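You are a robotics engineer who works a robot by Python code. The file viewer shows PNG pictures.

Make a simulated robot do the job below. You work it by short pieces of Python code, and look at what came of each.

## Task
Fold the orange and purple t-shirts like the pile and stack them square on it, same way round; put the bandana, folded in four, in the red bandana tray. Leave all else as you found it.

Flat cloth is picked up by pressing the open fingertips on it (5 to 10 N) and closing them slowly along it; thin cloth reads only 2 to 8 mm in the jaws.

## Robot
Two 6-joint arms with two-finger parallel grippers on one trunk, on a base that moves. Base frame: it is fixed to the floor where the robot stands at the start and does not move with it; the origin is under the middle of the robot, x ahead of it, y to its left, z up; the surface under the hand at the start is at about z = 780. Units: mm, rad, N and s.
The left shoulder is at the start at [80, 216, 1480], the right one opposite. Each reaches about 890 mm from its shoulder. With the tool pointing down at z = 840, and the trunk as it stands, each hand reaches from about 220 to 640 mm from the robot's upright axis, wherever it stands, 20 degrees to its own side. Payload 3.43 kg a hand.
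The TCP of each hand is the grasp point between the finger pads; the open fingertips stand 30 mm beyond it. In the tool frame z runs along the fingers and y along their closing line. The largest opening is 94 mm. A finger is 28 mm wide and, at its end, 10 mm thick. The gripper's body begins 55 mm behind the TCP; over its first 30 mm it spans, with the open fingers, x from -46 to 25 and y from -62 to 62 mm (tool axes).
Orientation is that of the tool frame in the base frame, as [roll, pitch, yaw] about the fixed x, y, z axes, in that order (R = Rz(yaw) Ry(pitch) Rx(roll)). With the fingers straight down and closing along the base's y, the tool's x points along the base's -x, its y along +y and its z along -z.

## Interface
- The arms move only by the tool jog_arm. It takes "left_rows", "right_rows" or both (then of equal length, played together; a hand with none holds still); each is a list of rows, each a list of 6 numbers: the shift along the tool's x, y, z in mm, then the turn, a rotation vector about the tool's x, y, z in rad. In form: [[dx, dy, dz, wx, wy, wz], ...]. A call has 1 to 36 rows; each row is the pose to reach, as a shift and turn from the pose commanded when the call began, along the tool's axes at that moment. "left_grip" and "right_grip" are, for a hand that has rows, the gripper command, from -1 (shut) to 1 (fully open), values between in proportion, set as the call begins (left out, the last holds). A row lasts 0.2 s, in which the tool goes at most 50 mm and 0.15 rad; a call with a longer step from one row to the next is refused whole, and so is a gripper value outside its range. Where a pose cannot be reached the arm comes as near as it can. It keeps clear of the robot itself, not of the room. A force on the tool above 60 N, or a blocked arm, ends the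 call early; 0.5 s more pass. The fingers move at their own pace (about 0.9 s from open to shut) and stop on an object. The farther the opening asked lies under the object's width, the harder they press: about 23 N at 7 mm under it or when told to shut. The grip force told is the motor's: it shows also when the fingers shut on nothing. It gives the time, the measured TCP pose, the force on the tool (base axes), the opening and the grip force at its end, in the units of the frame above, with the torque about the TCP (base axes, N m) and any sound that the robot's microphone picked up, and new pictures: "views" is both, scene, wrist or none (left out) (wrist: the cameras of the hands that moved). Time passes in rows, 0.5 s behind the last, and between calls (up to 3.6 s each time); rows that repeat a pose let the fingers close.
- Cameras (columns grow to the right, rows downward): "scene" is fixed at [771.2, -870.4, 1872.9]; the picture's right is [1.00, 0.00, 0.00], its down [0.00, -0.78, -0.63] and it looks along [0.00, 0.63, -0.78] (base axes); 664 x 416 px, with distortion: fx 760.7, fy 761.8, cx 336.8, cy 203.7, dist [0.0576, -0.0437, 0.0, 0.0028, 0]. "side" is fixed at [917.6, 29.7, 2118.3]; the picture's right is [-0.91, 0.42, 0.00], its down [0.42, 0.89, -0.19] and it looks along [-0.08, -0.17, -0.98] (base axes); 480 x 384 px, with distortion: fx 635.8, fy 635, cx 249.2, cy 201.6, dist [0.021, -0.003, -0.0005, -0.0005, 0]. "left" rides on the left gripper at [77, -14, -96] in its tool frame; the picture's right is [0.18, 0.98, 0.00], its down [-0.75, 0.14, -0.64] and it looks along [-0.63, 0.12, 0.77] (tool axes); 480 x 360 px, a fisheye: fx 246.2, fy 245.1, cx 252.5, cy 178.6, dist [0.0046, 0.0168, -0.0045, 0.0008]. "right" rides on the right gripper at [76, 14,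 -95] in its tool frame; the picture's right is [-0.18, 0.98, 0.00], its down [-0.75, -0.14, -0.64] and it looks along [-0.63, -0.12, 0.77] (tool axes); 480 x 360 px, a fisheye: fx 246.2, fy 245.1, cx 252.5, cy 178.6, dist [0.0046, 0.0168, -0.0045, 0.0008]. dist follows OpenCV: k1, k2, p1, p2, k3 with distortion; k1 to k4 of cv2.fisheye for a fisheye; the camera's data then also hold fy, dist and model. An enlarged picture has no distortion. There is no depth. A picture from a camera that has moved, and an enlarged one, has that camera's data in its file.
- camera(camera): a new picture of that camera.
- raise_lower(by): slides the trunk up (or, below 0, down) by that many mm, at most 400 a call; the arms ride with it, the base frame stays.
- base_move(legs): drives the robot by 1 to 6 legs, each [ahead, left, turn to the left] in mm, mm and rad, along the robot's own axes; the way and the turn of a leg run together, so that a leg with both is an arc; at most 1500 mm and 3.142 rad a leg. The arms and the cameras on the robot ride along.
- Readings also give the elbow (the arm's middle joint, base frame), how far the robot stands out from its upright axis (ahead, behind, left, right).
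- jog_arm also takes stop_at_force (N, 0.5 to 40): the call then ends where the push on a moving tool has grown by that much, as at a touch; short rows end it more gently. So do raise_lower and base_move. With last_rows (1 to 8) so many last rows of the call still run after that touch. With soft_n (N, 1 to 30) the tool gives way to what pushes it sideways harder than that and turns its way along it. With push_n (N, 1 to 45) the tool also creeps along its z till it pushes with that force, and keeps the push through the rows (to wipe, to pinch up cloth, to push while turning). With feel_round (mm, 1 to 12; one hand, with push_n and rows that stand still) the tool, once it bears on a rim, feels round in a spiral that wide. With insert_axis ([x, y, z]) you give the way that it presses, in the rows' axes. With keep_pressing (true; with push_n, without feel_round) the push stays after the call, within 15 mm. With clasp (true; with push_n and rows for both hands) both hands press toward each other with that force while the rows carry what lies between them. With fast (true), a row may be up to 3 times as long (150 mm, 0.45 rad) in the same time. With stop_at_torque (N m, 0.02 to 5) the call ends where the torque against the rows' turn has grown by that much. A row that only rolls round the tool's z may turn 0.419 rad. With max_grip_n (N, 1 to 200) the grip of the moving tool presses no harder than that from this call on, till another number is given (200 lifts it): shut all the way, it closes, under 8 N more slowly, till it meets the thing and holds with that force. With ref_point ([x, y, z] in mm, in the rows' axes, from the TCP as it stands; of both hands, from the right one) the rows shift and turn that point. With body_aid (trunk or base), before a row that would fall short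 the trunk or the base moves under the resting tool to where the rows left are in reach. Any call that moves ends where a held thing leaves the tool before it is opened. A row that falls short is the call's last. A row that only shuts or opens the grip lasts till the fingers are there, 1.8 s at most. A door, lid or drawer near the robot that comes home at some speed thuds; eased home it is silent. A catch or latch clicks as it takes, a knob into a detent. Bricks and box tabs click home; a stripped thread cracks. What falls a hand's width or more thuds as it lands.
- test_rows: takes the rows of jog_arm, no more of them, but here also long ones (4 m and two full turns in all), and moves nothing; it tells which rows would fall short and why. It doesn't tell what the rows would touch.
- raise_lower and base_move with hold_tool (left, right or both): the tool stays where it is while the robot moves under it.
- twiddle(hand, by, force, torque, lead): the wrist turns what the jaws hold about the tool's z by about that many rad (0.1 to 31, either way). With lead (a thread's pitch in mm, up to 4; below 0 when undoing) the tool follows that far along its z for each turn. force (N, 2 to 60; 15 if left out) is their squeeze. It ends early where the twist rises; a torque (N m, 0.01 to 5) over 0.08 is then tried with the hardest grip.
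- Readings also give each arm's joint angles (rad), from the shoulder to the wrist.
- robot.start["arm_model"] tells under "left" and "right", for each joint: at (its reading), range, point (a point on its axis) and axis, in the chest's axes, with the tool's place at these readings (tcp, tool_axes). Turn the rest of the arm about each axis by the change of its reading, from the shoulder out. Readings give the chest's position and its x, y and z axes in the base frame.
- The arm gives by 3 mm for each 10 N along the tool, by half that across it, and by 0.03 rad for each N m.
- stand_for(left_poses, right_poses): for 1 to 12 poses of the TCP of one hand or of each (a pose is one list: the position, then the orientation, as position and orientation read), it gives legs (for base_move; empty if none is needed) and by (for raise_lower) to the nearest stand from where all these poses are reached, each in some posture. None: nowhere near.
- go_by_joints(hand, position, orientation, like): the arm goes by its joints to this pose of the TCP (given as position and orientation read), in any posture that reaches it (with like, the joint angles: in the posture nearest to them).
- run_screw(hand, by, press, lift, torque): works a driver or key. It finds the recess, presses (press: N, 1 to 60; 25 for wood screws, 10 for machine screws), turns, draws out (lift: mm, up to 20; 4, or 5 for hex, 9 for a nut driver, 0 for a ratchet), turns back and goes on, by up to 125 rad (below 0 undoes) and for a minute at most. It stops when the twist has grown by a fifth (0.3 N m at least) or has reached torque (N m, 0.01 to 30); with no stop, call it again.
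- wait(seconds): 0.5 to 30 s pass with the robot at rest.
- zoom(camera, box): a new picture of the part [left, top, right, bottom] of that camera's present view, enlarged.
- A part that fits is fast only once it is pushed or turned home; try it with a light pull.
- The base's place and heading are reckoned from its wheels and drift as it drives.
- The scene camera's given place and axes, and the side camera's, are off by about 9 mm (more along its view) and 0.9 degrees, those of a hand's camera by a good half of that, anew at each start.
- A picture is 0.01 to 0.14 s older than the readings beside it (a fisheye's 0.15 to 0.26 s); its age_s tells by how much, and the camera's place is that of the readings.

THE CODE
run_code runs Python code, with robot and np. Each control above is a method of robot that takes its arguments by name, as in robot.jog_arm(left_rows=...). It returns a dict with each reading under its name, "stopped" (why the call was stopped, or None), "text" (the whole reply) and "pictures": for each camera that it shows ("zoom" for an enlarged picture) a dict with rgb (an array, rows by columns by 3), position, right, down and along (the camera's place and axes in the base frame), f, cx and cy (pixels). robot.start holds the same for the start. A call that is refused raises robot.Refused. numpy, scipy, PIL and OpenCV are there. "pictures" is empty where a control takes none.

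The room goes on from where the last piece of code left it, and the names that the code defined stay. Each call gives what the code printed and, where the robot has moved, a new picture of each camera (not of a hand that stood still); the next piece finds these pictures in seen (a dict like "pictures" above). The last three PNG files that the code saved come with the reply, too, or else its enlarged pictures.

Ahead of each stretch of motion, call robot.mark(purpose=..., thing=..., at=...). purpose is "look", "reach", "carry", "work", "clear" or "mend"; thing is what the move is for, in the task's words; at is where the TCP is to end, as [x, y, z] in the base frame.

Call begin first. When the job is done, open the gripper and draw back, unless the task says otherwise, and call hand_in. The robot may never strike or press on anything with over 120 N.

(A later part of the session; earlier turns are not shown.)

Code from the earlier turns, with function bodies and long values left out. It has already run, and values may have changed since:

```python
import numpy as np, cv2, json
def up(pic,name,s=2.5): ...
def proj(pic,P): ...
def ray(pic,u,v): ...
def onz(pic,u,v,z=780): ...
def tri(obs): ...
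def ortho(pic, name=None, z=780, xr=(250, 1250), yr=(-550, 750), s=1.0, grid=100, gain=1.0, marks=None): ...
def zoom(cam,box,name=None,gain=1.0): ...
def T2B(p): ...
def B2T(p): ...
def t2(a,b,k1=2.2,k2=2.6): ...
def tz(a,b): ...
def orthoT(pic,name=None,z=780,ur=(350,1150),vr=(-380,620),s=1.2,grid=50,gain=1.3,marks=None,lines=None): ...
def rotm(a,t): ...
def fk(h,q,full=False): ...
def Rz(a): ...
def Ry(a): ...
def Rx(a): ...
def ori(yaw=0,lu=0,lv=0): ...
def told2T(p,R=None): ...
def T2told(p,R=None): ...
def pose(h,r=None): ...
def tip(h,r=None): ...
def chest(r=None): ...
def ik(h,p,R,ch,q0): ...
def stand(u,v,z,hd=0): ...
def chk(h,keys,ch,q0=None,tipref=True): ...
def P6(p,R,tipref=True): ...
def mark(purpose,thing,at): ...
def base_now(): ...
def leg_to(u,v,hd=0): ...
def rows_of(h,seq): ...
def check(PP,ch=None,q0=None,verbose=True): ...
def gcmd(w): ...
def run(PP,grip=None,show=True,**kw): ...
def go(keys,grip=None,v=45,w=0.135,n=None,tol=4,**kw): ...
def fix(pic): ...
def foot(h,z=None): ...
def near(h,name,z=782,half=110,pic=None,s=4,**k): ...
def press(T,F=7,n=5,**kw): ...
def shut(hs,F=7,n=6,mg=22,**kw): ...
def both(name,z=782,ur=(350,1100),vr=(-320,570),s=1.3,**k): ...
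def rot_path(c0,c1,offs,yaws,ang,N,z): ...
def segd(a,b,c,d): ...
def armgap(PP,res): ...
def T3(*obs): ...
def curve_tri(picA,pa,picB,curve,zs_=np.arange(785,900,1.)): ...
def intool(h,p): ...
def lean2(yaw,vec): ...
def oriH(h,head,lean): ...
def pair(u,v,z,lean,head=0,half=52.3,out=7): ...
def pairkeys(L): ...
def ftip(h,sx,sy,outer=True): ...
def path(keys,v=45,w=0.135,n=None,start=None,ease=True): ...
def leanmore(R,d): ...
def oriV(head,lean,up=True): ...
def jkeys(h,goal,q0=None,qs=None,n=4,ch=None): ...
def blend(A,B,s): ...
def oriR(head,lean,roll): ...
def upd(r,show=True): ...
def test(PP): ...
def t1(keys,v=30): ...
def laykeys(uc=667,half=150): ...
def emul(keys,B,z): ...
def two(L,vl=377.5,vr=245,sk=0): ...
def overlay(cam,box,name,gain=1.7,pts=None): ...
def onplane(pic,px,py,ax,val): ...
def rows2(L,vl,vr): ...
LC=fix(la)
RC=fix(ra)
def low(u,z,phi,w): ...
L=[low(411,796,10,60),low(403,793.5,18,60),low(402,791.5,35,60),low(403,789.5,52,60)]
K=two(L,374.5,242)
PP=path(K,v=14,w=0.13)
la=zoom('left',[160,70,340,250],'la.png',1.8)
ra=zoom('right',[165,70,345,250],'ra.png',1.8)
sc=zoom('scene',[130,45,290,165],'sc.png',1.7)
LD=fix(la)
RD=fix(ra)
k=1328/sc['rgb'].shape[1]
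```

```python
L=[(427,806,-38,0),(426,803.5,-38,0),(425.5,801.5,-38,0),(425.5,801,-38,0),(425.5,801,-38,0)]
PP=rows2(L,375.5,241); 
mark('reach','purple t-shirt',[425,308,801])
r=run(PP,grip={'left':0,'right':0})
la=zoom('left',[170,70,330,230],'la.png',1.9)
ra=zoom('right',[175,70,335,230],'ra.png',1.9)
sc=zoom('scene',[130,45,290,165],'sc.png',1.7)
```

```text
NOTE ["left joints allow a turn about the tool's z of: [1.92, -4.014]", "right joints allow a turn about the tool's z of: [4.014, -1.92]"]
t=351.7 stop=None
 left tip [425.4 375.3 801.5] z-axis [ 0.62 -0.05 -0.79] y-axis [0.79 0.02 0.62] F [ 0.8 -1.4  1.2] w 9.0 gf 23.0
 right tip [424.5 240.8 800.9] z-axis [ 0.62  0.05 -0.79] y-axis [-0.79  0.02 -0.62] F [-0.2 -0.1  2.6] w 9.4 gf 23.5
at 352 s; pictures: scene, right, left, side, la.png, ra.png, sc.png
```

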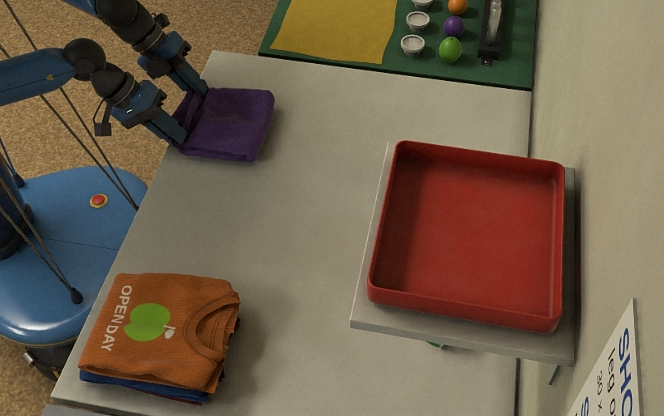

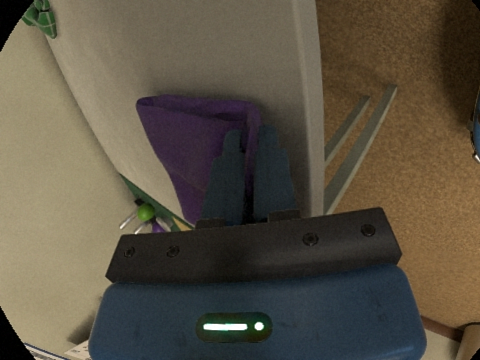

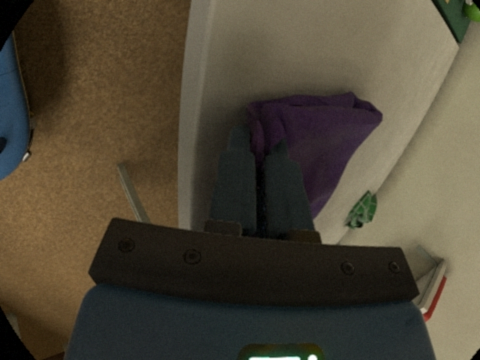

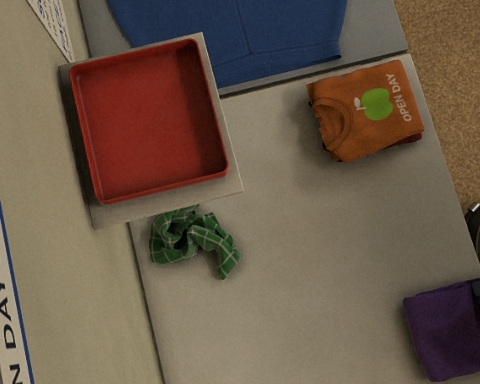

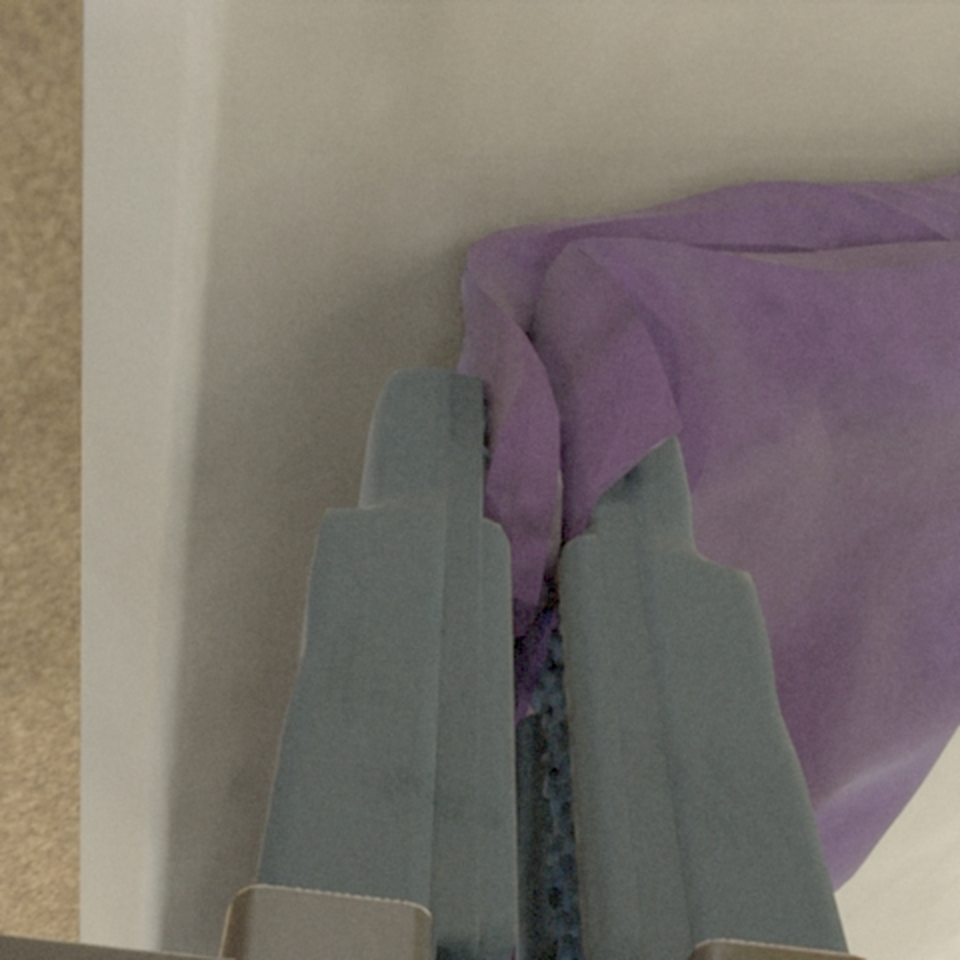

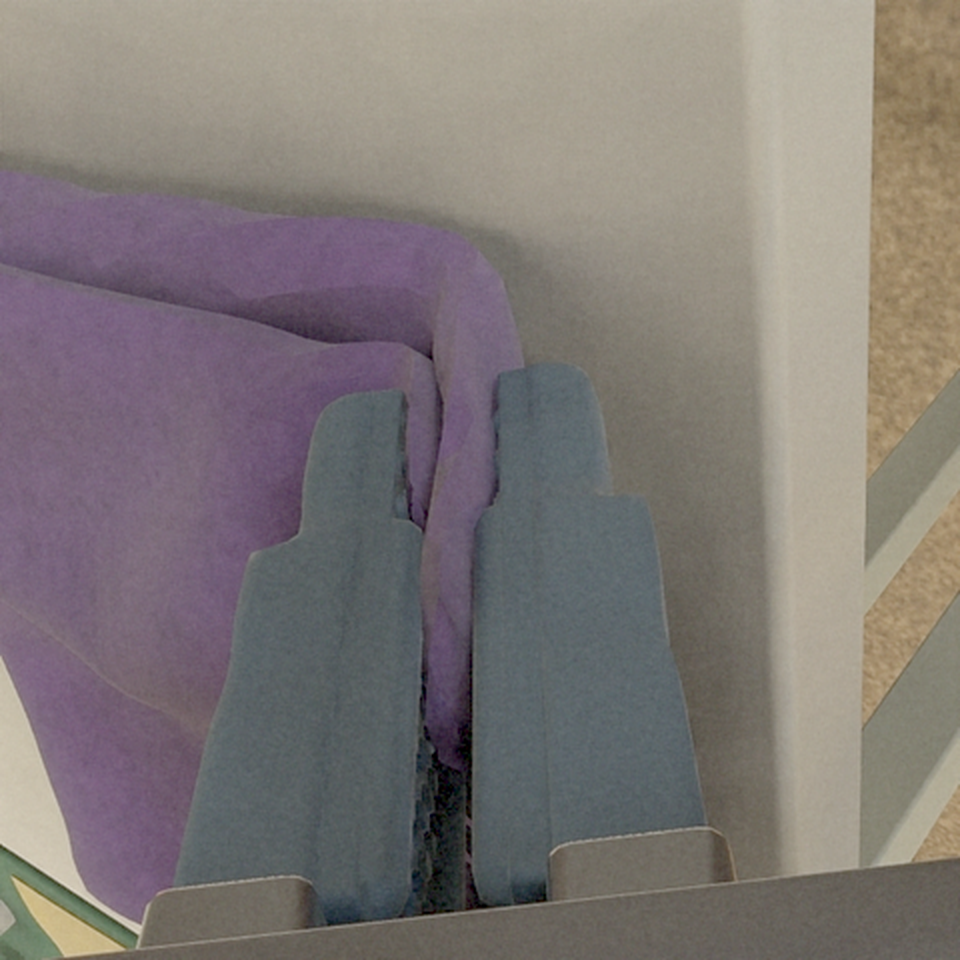

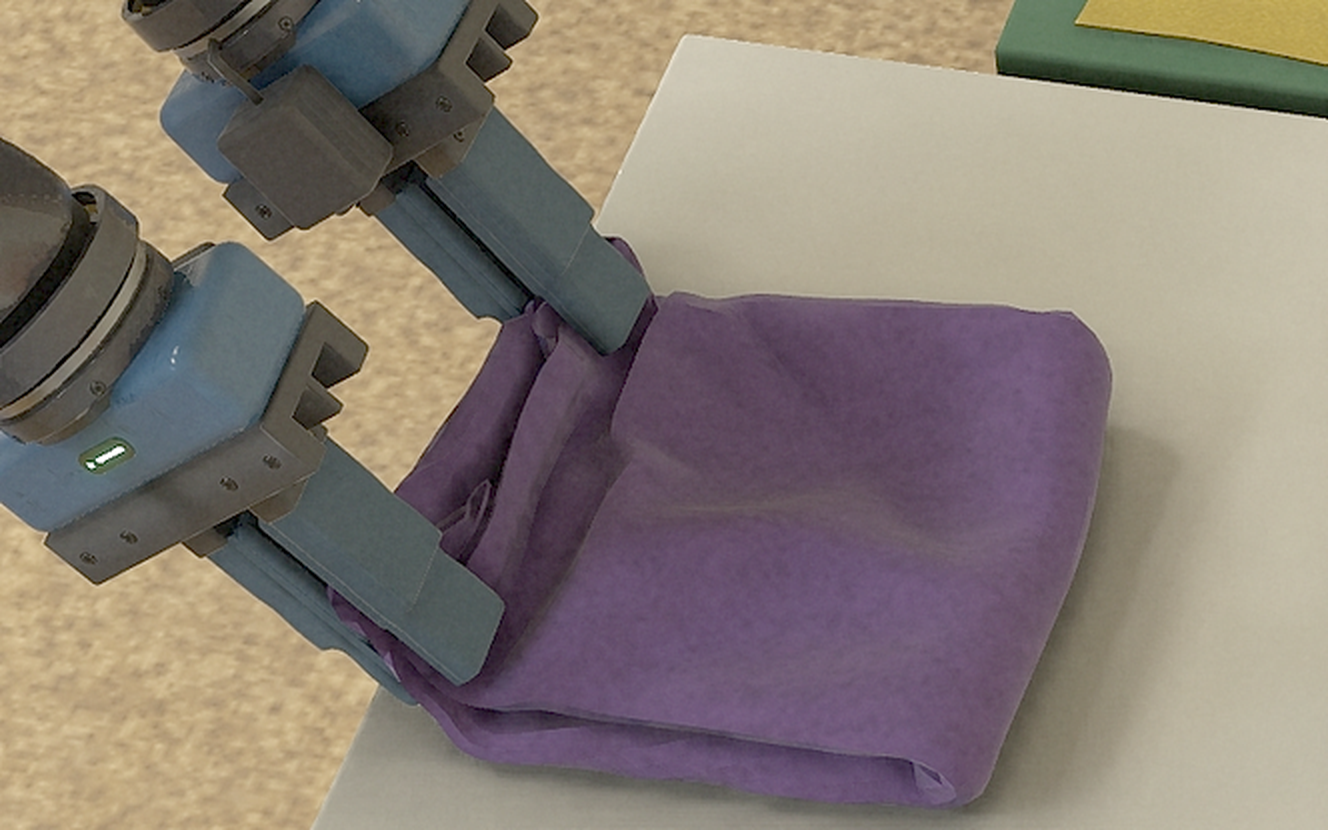

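```python
DR=[(446,1035,-12,0),(470,996,-3,0),(520,950,8,0),(570,900,22,0),(603,860,38,0),(655,875,42,0),(670,930,30,0)]
KD=two(DR,-185+67.5,-185-67.5)
for Bu in (120,150,180):
    for z in (1350,1400,1450,1499):
        print(Bu,z,emul(KD,(Bu,-186),z) if False else '',end='')
        b=base_now(); K2={h:[(np.array(p)+np.array([0,b[1]+186,0]),R) for p,R in ks] for h,ks in KD.items()}
        print(emul(K2,(Bu,b[1]),z)[:260].replace('\n',' | '))
```

```text
120 1350 left hand would fall short: row 1, 2, 3, 4, 5, 6, 7 (row 1: joint 5 at its end (1 is at the shoulder); short by 87.0 mm and 0.14 rad; the last pose is in reach with the trunk moved by 100.0 mm; with body_aid the robot looks for a place from which the rows are 
120 1400 left hand would fall short: row 1, 2, 3, 4, 5, 6, 7 (row 1: joint 5 at its end (1 is at the shoulder); short by 48.0 mm and 0.105 rad; the last pose is in reach with the trunk moved by 50.0 mm; with body_aid the robot looks for a place from which the rows are 
120 1450 left hand would fall short: row 1, 2, 3, 4, 5, 6, 7 (row 1: joint 5 at its end (1 is at the shoulder); short by 12.0 mm and 0.035 rad; another posture of the arm reaches the last pose; with body_aid the robot looks for a place from which the rows are in reach)
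120 1499 left hand would fall short: row 5, 6, 7 (row 5: the arm is stretched; short by 22.0 mm and 0.105 rad; the last pose is in reach with the trunk moved by -50.0 mm; with body_aid the robot looks for a place from which the rows are in reach) | right hand would fall 
150 1350 left hand would fall short: row 1, 2, 3, 4, 5, 6, 7 (row 1: joint 5 at its end (1 is at the shoulder); short by 92.0 mm and 0.14 rad; the last pose is in reach with the trunk moved by 100.0 mm; with body_aid the robot looks for a place from which the rows are 
150 1400 left hand would fall short: row 1, 2, 3, 4, 5, 6, 7 (row 1: joint 5 at its end (1 is at the shoulder); short by 52.0 mm and 0.087 rad; the last pose is in reach with the trunk moved by 50.0 mm; with body_aid the robot looks for a place from which the rows are 
150 1450 left hand would fall short: row 1, 2, 3, 4, 5, 6, 7 (row 1: joint 5 at its end (1 is at the shoulder); short by 12.0 mm and 0.035 rad; another posture of the arm reaches the last pose; with body_aid the robot looks for a place from which the rows are in reach)
150 1499 left hand would fall short: row 5, 6, 7 (row 5: the arm is stretched; short by 10.0 mm and 0.052 rad; another posture of the arm reaches the last pose; with body_aid the robot looks for a place from which the rows are in reach) | right hand would fall short: row
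180 1350 left hand would fall short: row 1, 2, 3, 4, 5, 6, 7 (row 1: joint 3, 5 at its end (1 is at the shoulder); short by 98.0 mm and 0.14 rad; the last pose is in reach with the trunk moved by 150.0 mm; with body_aid the robot looks for a place from which the rows a
180 1400 left hand would fall short: row 1, 2, 3, 4, 5, 6, 7 (row 1: joint 3, 5 at its end (1 is at the shoulder); short by 56.0 mm and 0.087 rad; the last pose is in reach with the trunk moved by 100.0 mm; with body_aid the robot looks for a place from which the rows 
180 1450 left hand would fall short: row 1, 2, 3, 4, 5, 6, 7 (row 1: joint 3, 5 at its end (1 is at the shoulder); short by 11.0 mm and 0.017 rad; the last pose is in reach with the trunk moved by 50.0 mm; with body_aid the robot looks for a place from which the rows a
180 1499 left hand would fall short: row 6, 7 (row 6: the arm is stretched; short by 50.0 mm and 0.07 rad; another posture of the arm reaches the last pose; with body_aid the robot looks for a place from which the rows are in reach) | right hand would fall short: row 6,
at 352 s; pictures: scene, side
```

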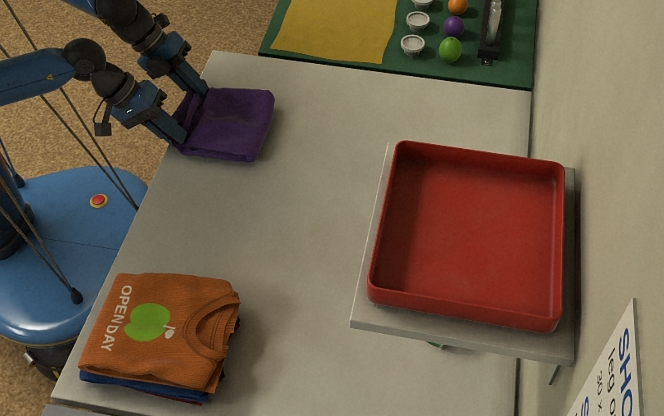

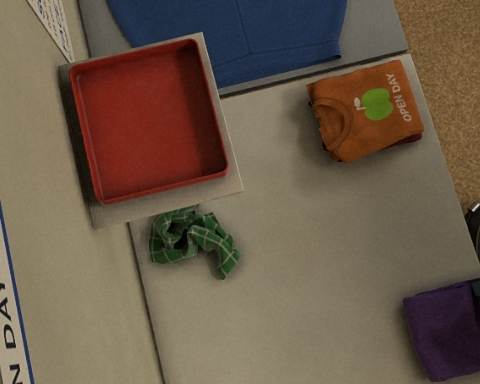

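```python
def emu2(L,Bu,z,half=67.5):
    b=base_now(); K=two(L,b[1]+half,b[1]-half); return emul(K,(Bu,b[1]),z)[:230].replace('\n',' | ')
for nm,DR in [('a',[(440,1050,-35,0),(446,1025,-30,0),(470,996,-20,0),(520,950,0,0),(570,900,18,0),(603,860,34,0),(645,875,34,0),(660,930,20,0)]),
              ('b',[(440,1050,-35,0),(446,1025,-30,0),(470,996,-20,0),(520,950,-3,0),(570,900,14,0),(603,860,28,0),(645,870,28,0),(660,930,15,0)])]:
  for Bu in (150,185):
    for z in (1420,1445,1470):
        print(nm,Bu,z,emu2(DR,Bu,z))
```

```text
a 150 1420 left hand would fall short: row 1, 2, 4, 5, 6, 7, 8 (row 1: joint 3 at its end (1 is at the shoulder); short by 42.0 mm and 0.017 rad; the last pose is in reach with the trunk moved by 50.0 mm; with body_aid the robot looks for a 
a 150 1445 left hand would fall short: row 1, 5, 6, 8 (row 1: joint 3 at its end (1 is at the shoulder); short by 19.0 mm and 0.0 rad; the last pose is in reach with the trunk moved by 50.0 mm; with body_aid the robot looks for a place from 
a 150 1470 left hand would fall short: row 7 (row 7: the arm is stretched; short by 13.0 mm and 0.0 rad; another posture of the arm reaches the last pose; with body_aid the robot looks for a place from which the rows are in reach) | right hand
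a 185 1420 left hand would fall short: row 1, 2, 3, 4, 5, 6, 7, 8 (row 1: joint 3 at its end (1 is at the shoulder); short by 59.0 mm and 0.017 rad; the last pose is in reach with the trunk moved by 50.0 mm; with body_aid the robot looks for
a 185 1445 left hand would fall short: row 1, 2, 5, 6, 7, 8 (row 1: the arm would meet the robot's body; short by 39.0 mm and 0.0 rad; the last pose is in reach with the trunk moved by 50.0 mm; with body_aid the robot looks for a place from 
a 185 1470 left hand would fall short: row 1, 2 (row 1: the arm would meet the robot's body; short by 37.0 mm and 0.0 rad; another posture of the arm reaches the last pose; with body_aid the robot looks for a place from which the rows are in
b 150 1420 left hand would fall short: row 1, 2, 4, 5, 6, 7, 8 (row 1: joint 3 at its end (1 is at the shoulder); short by 42.0 mm and 0.017 rad; the last pose is in reach with the trunk moved by 50.0 mm; with body_aid the robot looks for a 
b 150 1445 left hand would fall short: row 1 (row 1: joint 3 at its end (1 is at the shoulder); short by 19.0 mm and 0.0 rad; another posture of the arm reaches the last pose; with body_aid the robot looks for a place from which the rows are
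b 150 1470 every row is in reach
b 185 1420 left hand would fall short: row 1, 2, 3, 4, 5, 6, 7, 8 (row 1: joint 3 at its end (1 is at the shoulder); short by 59.0 mm and 0.017 rad; the last pose is in reach with the trunk moved by 50.0 mm; with body_aid the robot looks for
b 185 1445 left hand would fall short: row 1, 2, 5, 6, 8 (row 1: the arm would meet the robot's body; short by 39.0 mm and 0.0 rad; the last pose is in reach with the trunk moved by 50.0 mm; with body_aid the robot looks for a place from whi
b 185 1470 left hand would fall short: row 1, 2 (row 1: the arm would meet the robot's body; short by 37.0 mm and 0.0 rad; another posture of the arm reaches the last pose; with body_aid the robot looks for a place from which the rows are in
at 352 s; pictures: scene, side
```

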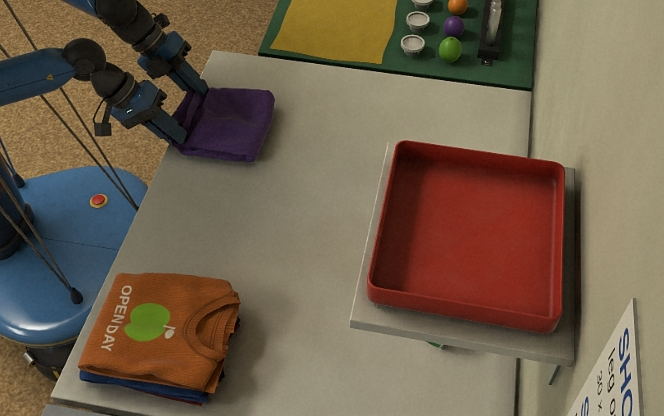

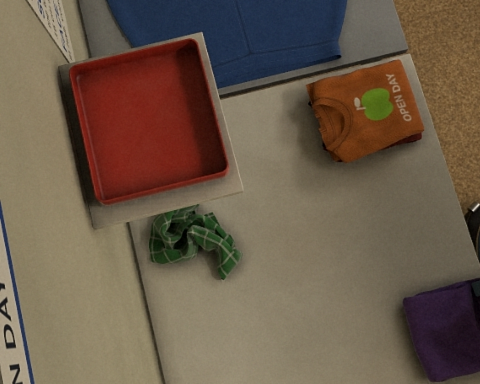

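```python
for ln in (34,38):
  DR=[(450,1045,-22,0),(452,1020,-19,0),(475,992,-12,0),(520,950,2,0),(570,900,20,0),(603,860,ln,0),(645,872,ln,0),(665,930,22,0)]
  for Bu in (165,180,190):
    for z in (1465,1478,1490):
        print(ln,Bu,z,emu2(DR,Bu,z)[:130])
```

```text
34 165 1465 every row is in reach
34 165 1478 left hand would fall short: row 7 (row 7: the arm is stretched; short by 3.0 mm and 0.0 rad; another posture of the arm reaches th
34 165 1490 left hand would fall short: row 7 (row 7: the arm is stretched; short by 17.0 mm and 0.0 rad; another posture of the arm reaches t
34 180 1465 left hand would fall short: row 1, 5 (row 1: joint 3 at its end (1 is at the shoulder); short by 8.0 mm and 0.0 rad; the last pose
34 180 1478 every row is in reach
34 180 1490 every row is in reach
34 190 1465 left hand would fall short: row 1, 5, 6, 8 (row 1: joint 3 at its end (1 is at the shoulder); short by 13.0 mm and 0.017 rad; the 
34 190 1478 every row is in reach
34 190 1490 every row is in reach
38 165 1465 left hand would fall short: row 7 (row 7: the arm is stretched; short by 17.0 mm and 0.0 rad; another posture of the arm reaches t
38 165 1478 left hand would fall short: row 7 (row 7: the arm is stretched; short by 32.0 mm and 0.0 rad; another posture of the arm reaches t
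38 165 1490 left hand would fall short: row 7 (row 7: the arm is stretched; short by 45.0 mm and 0.0 rad; another posture of the arm reaches t
38 180 1465 left hand would fall short: row 1, 5, 6 (row 1: joint 3 at its end (1 is at the shoulder); short by 8.0 mm and 0.0 rad; the last p
38 180 1478 left hand would fall short: row 7 (row 7: the arm is stretched; short by 11.0 mm and 0.0 rad; another posture of the arm reaches t
38 180 1490 left hand would fall short: row 7 (row 7: the arm is stretched; short by 25.0 mm and 0.0 rad; another posture of the arm reaches t
38 190 1465 left hand would fall short: row 1, 5, 6, 8 (row 1: joint 3 at its end (1 is at the shoulder); short by 13.0 mm and 0.017 rad; the 
38 190 1478 every row is in reach
38 190 1490 left hand would fall short: row 7 (row 7: the arm is stretched; short by 10.0 mm and 0.0 rad; another posture of the arm reaches t
at 352 s; pictures: scene, side
```

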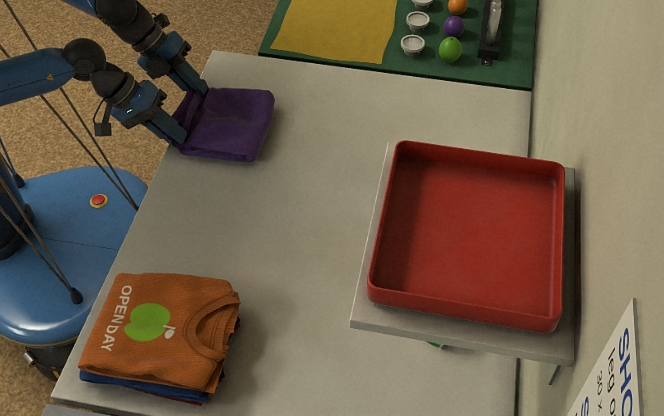

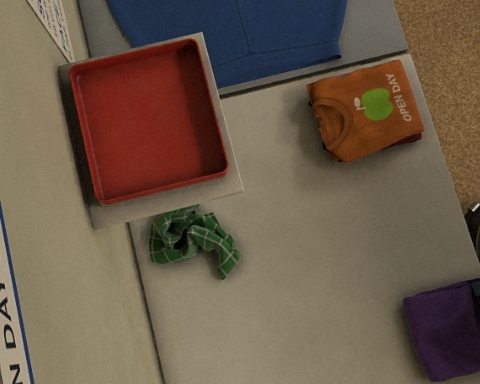

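```python
K=two([(432,840,-33,0),(455,918,-22,0)],375.5,240.5)
PP=path(K,v=24,w=0.1); check(PP); test(PP)
mark('carry','purple t-shirt',[455,308,1045])
r=run(PP)
r=upd(robot.raise_lower(by=1478-chest()[0][2]))
sc=zoom('scene',[110,0,330,165],'sc.png',1.7)
```

```text
left rows 7 max err 0.0 at 1 elbow zmin 987 qmin [-0.5  -0.18  1.91 -0.27 -1.77 -1.22] qmax [-0.39  0.11  2.04 -0.1  -1.14 -1.04]
right rows 7 max err 0.0 at 1 elbow zmin 987 qmin [-0.49 -0.19  1.92 -0.27 -1.77 -1.22] qmax [-0.38  0.1   2.05 -0.1  -1.14 -1.03]
min wrist dist 157, tcp dist 138
TEST: every row is in reach
NOTE ["left joints allow a turn about the tool's z of: [1.745, -4.189]", "right joints allow a turn about the tool's z of: [4.189, -1.745]"]
t=353.6 stop=None
 left tip [454.8 375.5 918.6] z-axis [ 0.37 -0.05 -0.93] y-axis [0.93 0.01 0.37] F [ 0.7 -2.3 -0.1] w 9.0 gf 23.2
 right tip [455.2 240.5 918.4] z-axis [ 0.37  0.06 -0.93] y-axis [-0.93  0.01 -0.37] F [0.9 0.3 0.7] w 9.4 gf 23.2
t=356.0 stop=None
 left tip [ 454.8  375.  1045.1] z-axis [ 0.37 -0.05 -0.93] y-axis [0.93 0.01 0.37] F [ 0.1 -0.9  0.3] w 9.0 gf 23.3
 right tip [ 454.5  240.3 1044.7] z-axis [ 0.37  0.06 -0.93] y-axis [-0.93  0.01 -0.37] F [ 1.3 -0.1  0.9] w 9.4 gf 22.9
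at 357 s; pictures: scene, right, left, side, sc.png
```

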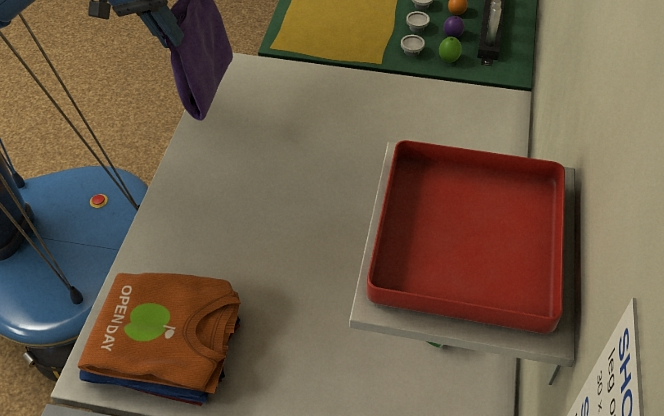

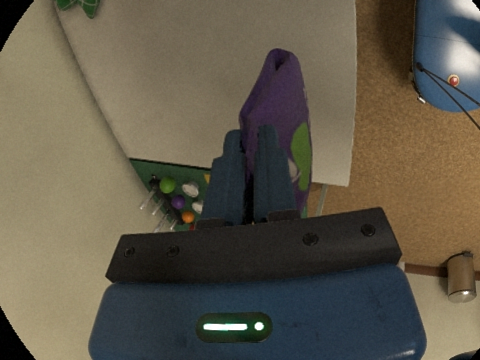

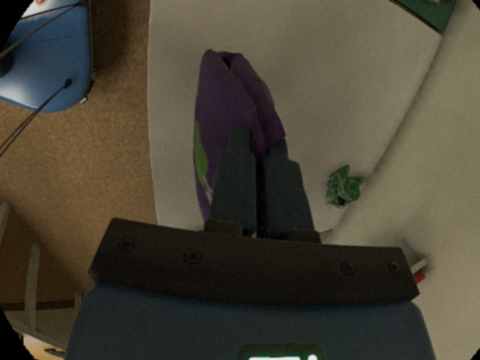

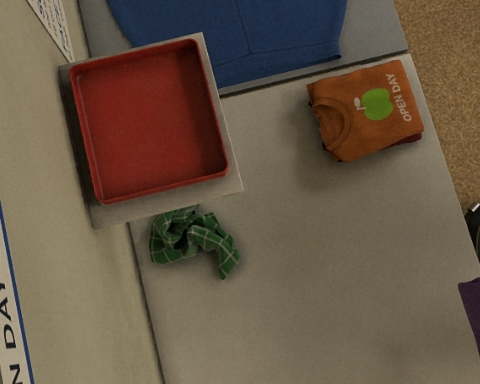

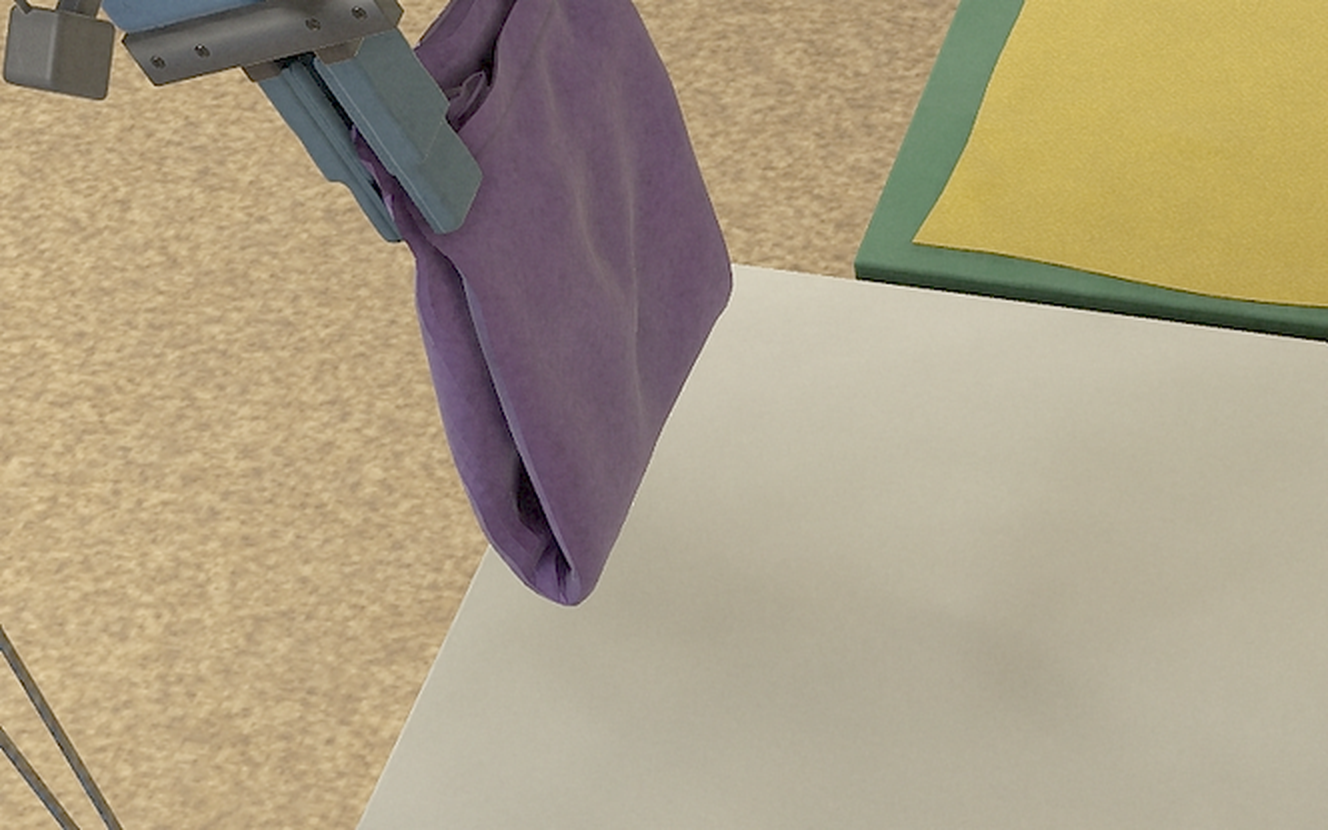

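```python
ra=zoom('right',[220,20,340,140],'ra.png',1.8); k=1328/sc['rgb'].shape[1]
RE=fix(ra)
print(B2T(onz(RE,0,0,800)))
```

```text
[598.30691986 181.50740687 800.        ]
at 357 s; pictures: ra.png
```

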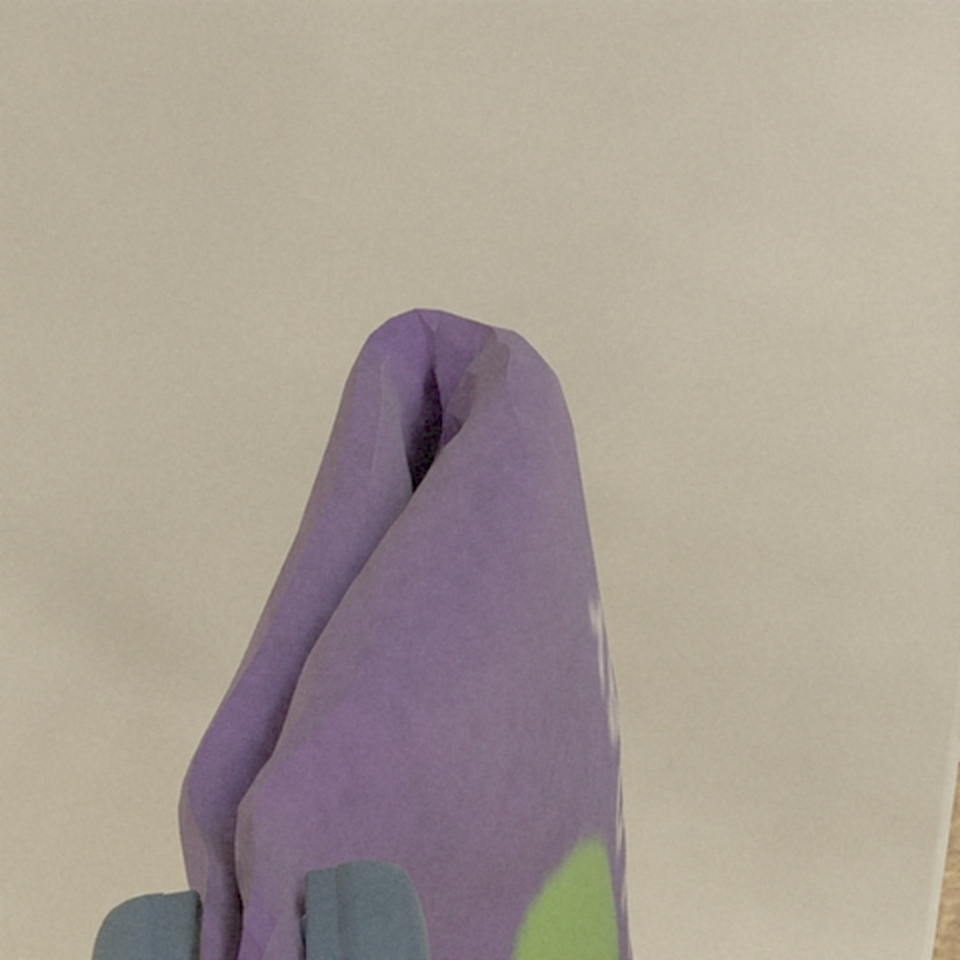

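```python
pb,e=T3((RE,440,315),(sc,572*2/k,603*2/k)); print(pb,e)
if pb[2]>860:
    mark('carry','purple t-shirt',[455,-185,1045])
    b=base_now()
    r=upd(robot.base_move(legs=[leg_to(b[0],-183,0.5)]))
    print(base_now())
    b=base_now()
    r=upd(robot.base_move(legs=[leg_to(183,b[1],b[2])],hold_tool='both'))
    print(base_now(),chest()[0])
    overlay('side',[300,20,480,200],'ov1.png'); overlay('scene',[0,120,260,416],'ov2.png')
```

```text
[487. 230. 873.] [0.3 0.3]
t=359.9 stop=None
 left tip [ 454.  -119.2 1045.8] z-axis [ 0.38 -0.05 -0.93] y-axis [0.93 0.01 0.38] F [ 2.3 -2.3  0.4] w 9.0 gf 22.7
 right tip [ 454.5 -254.5 1045.5] z-axis [ 0.37  0.06 -0.93] y-axis [-0.93  0.01 -0.37] F [ 0.7  0.8 -0.4] w 9.4 gf 22.6
[ -45.81216566 -186.61375961    0.61701326]
NOTE ['stops so far: 1', "stopped in leg 1: the robot was blocked (the scanner: something stands in the base's way); the commanded pose is now the measured one"]
t=367.5 stop=stopped in leg 1: the robot was blocked (the scanner: something stands in the base's way); the commanded pose is now the measured one
 left tip [ 453.6 -115.  1045.4] z-axis [ 0.37 -0.05 -0.93] y-axis [0.93 0.02 0.37] F [-0.9 -2.5  0.9] w 9.0 gf 23.3
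 right tip [ 455.4 -250.3 1045.3] z-axis [ 0.37  0.06 -0.93] y-axis [-0.93  0.01 -0.37] F [0.5 2.  1.8] w 9.4 gf 23.5
[ 130.40798404 -185.38541171    1.24726684] [ 131.08771617 -185.7700729  1477.6       ]
at 368 s; pictures: scene, right, left, side, ov1.png, ov2.png
```

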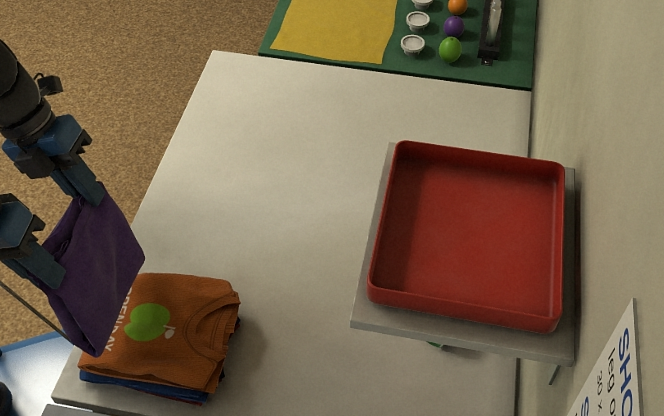

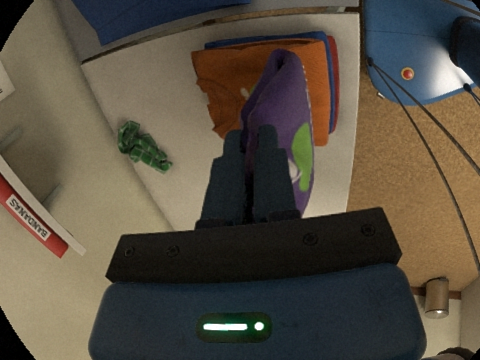

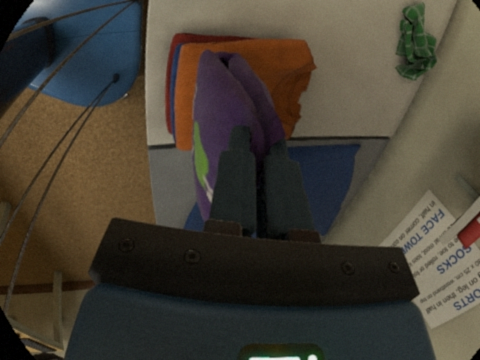

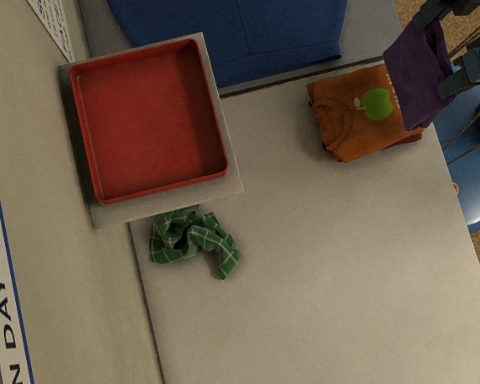

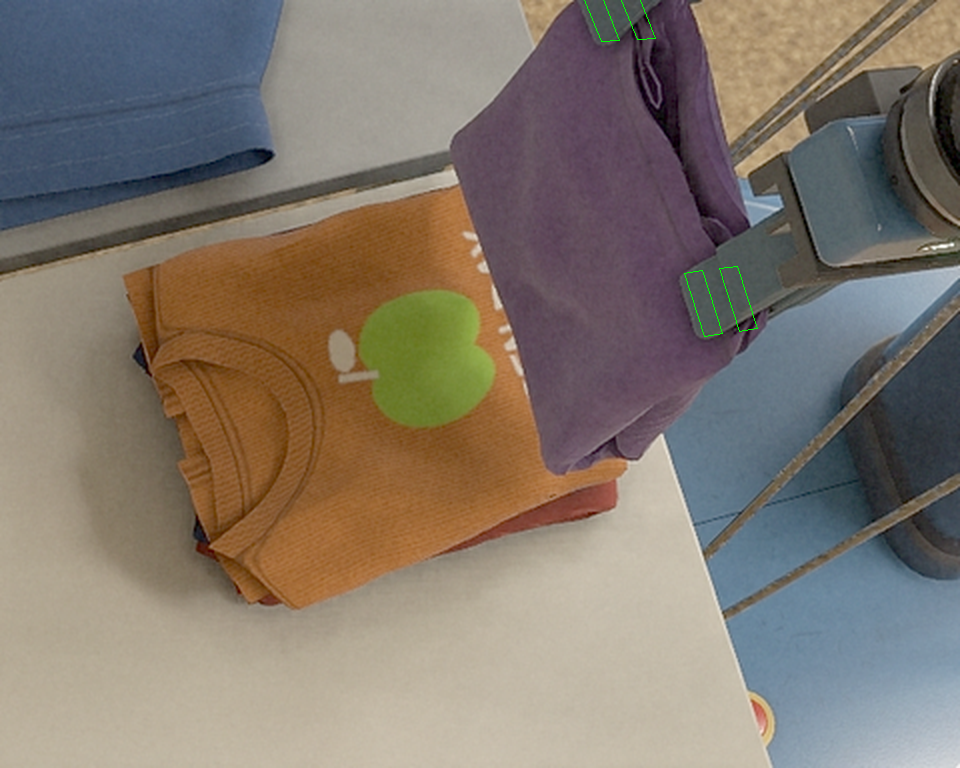

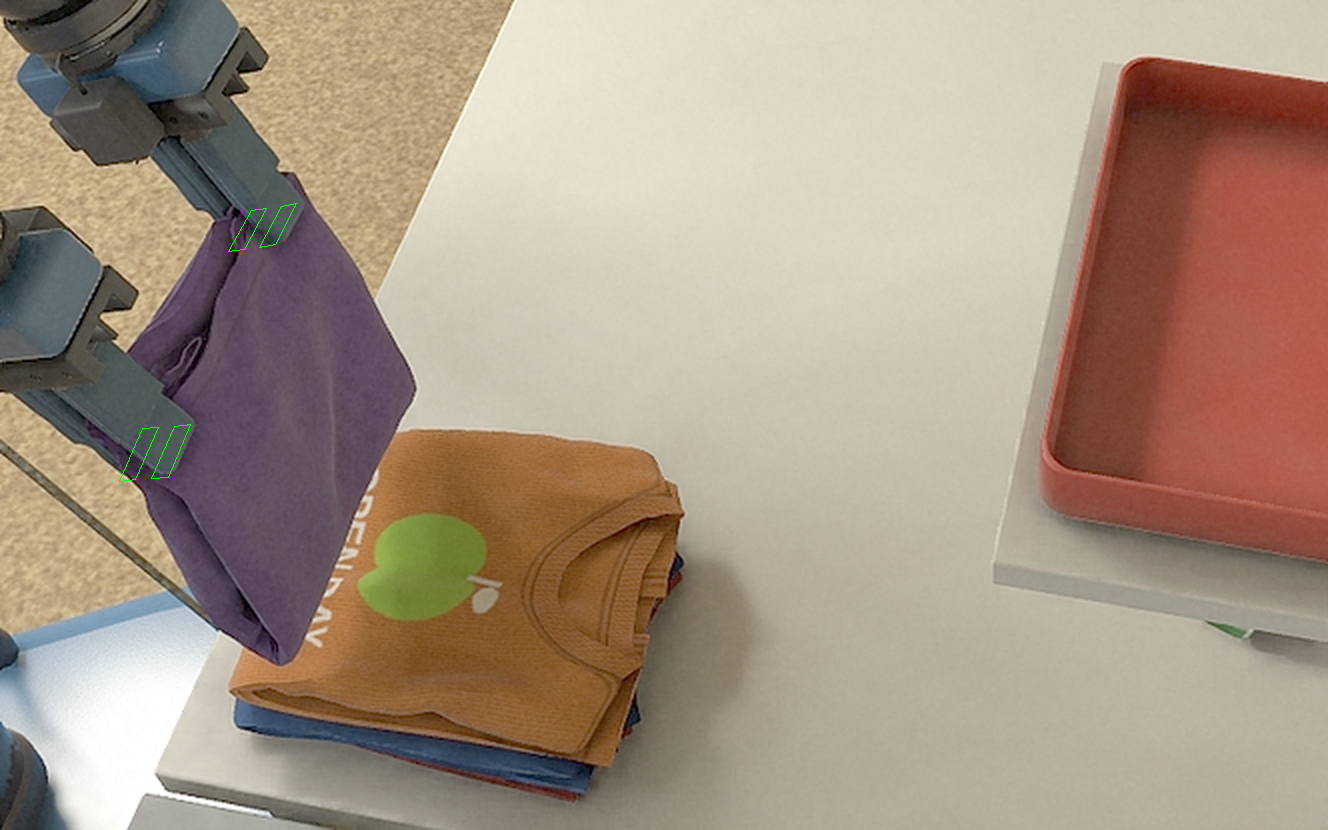

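```python
o1=zoom('side',[300,20,480,200]); o2=zoom('scene',[0,120,260,416]); k=1328/o2['rgb'].shape[1]; k1=960/o1['rgb'].shape[1]
print(o1['rgb'].shape,o2['rgb'].shape)
for nm,a,b in [('R bottom',(458,150),(283,660)),('L bottom',(555,470),(413,388)),('pile near R',(462,190),(232,688)),('or collar L',(215,552),(682,513)),('R tip',(598,42),(172,478)),('L tip out',(700,338),(302,208))]:
    print(nm,T3((o1,a[0]*2/k1,a[1]*2/k1),(o2,b[0]*2/k,b[1]*2/k)))
def emu3(L,z,vl=-117.5,vr=-252.5):
    b=base_now(); return emul(two(L,vl,vr),(b[0],b[1]),z)[:150].replace('\n',' | ')
for ln in (22,26,30):
  DR=[(425,1035,-18,0),(428,1015,-14,0),(470,980,-6,0),(520,940,4,0),(565,895,16,0),(600,860,ln,0),(640,868,ln,0),(660,930,14,0)]
  for z in (1440,1455,1467,1478):
        print(ln,z,emu3(DR,z))
```

```text
(384, 480, 3) (415, 664, 3)
R bottom (array([ 485., -267.,  885.]), array([1.4, 1.4]))
L bottom (array([494., -98., 893.]), array([1.3, 1.3]))
pile near R (array([ 460., -267.,  840.]), array([15.3, 15.3]))
or collar L (array([ 647., -116.,  833.]), array([0.8, 0.8]))
R tip (array([ 457., -249., 1021.]), array([0.8, 0.8]))
L tip out (array([ 468., -101., 1047.]), array([0.8, 0.8]))
22 1440 left hand would fall short: row 4, 5 (row 4: joint 5 at its end (1 is at the shoulder); short by 44.0 mm and 0.122 rad; another posture of the arm rea
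22 1455 every row is in reach
22 1467 every row is in reach
22 1478 every row is in reach
26 1440 left hand would fall short: row 4, 5 (row 4: joint 5 at its end (1 is at the shoulder); short by 44.0 mm and 0.122 rad; another posture of the arm rea
26 1455 every row is in reach
26 1467 every row is in reach
26 1478 every row is in reach
30 1440 left hand would fall short: row 4, 5 (row 4: joint 5 at its end (1 is at the shoulder); short by 44.0 mm and 0.122 rad; another posture of the arm rea
30 1455 every row is in reach
30 1467 left hand would fall short: row 7 (row 7: the arm is stretched; short by 8.0 mm and 0.0 rad; another posture of the arm reaches the last pose; with bo
30 1478 left hand would fall short: row 7 (row 7: the arm is stretched; short by 19.0 mm and 0.0 rad; another posture of the arm reaches the last pose; with b
at 368 s; pictures: scene, side, 629_zoom.png, 630_zoom.png
```

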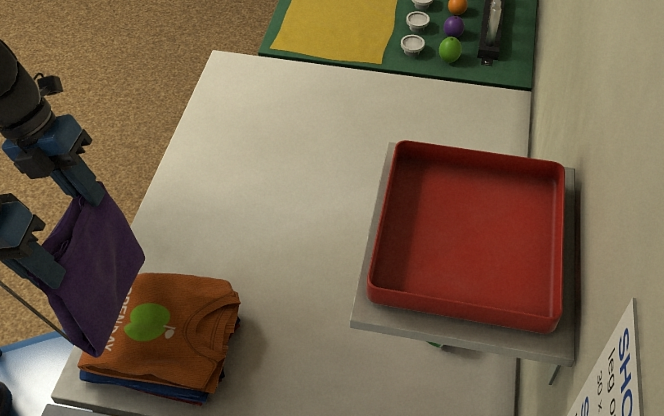

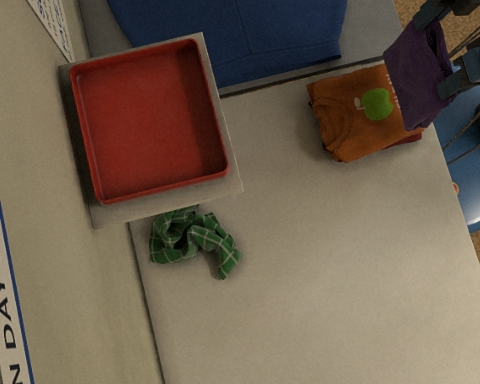

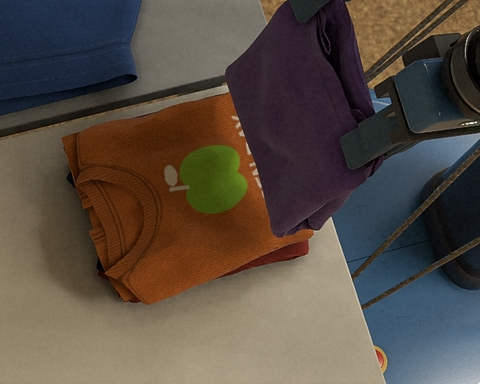

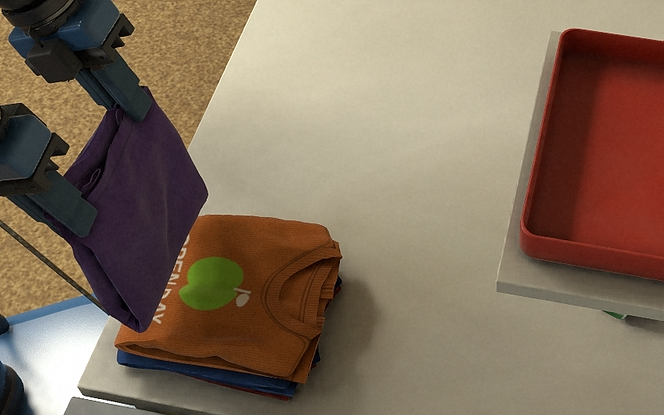

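```python
VL,VR=-118.5,-253.5
full=[(430,1014,-8,0),(462,992,-3,0),(520,942,6,0),(565,897,17,0),(598,862,28,0),(640,862,22,0),(675,868,12,0),(690,910,5,0)]
print(emu3(full,1478,VL,VR))
K=two([(436,1030,-13,0),(430,1014,-8,0)],VL,VR); PP=path(K,v=14,w=0.07); check(PP)
if test(PP):
    mark('carry','purple t-shirt',[430,-186,1014]); r=run(PP)
    o1=zoom('side',[330,0,480,160],'o1.png',1.7); o2=zoom('scene',[0,190,260,416],'o2.png',1.7)
    ra=zoom('right',[200,0,360,160],'ra.png',1.8)
```

```text
every row is in reach
left rows 5 max err 0.0 at 3 elbow zmin 1118 qmin [-0.71 -0.31  2.36 -0.19 -1.95 -0.96] qmax [-0.64 -0.26  2.46 -0.04 -1.84 -0.94]
right rows 5 max err 0.0 at 2 elbow zmin 1119 qmin [-0.7  -0.32  2.38 -0.19 -1.95 -0.96] qmax [-0.62 -0.28  2.47 -0.04 -1.84 -0.94]
min wrist dist 160, tcp dist 138
TEST: every row is in reach
NOTE ["left joints allow a turn about the tool's z of: [1.92, -3.84]", "right joints allow a turn about the tool's z of: [3.84, -1.92]", 'stops so far: 1']
t=369.1 stop=None
 left tip [ 430.5 -118.7 1014.1] z-axis [ 0.14 -0.05 -0.99] y-axis [0.99 0.01 0.14] F [ 1.6 -0.9  1.6] w 9.0 gf 22.8
 right tip [ 430.4 -253.4 1014. ] z-axis [ 0.14  0.05 -0.99] y-axis [-0.99  0.   -0.14] F [0.2 0.3 1. ] w 9.4 gf 22.8
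at 370 s; pictures: scene, right, left, side, o1.png, o2.png, ra.png
```

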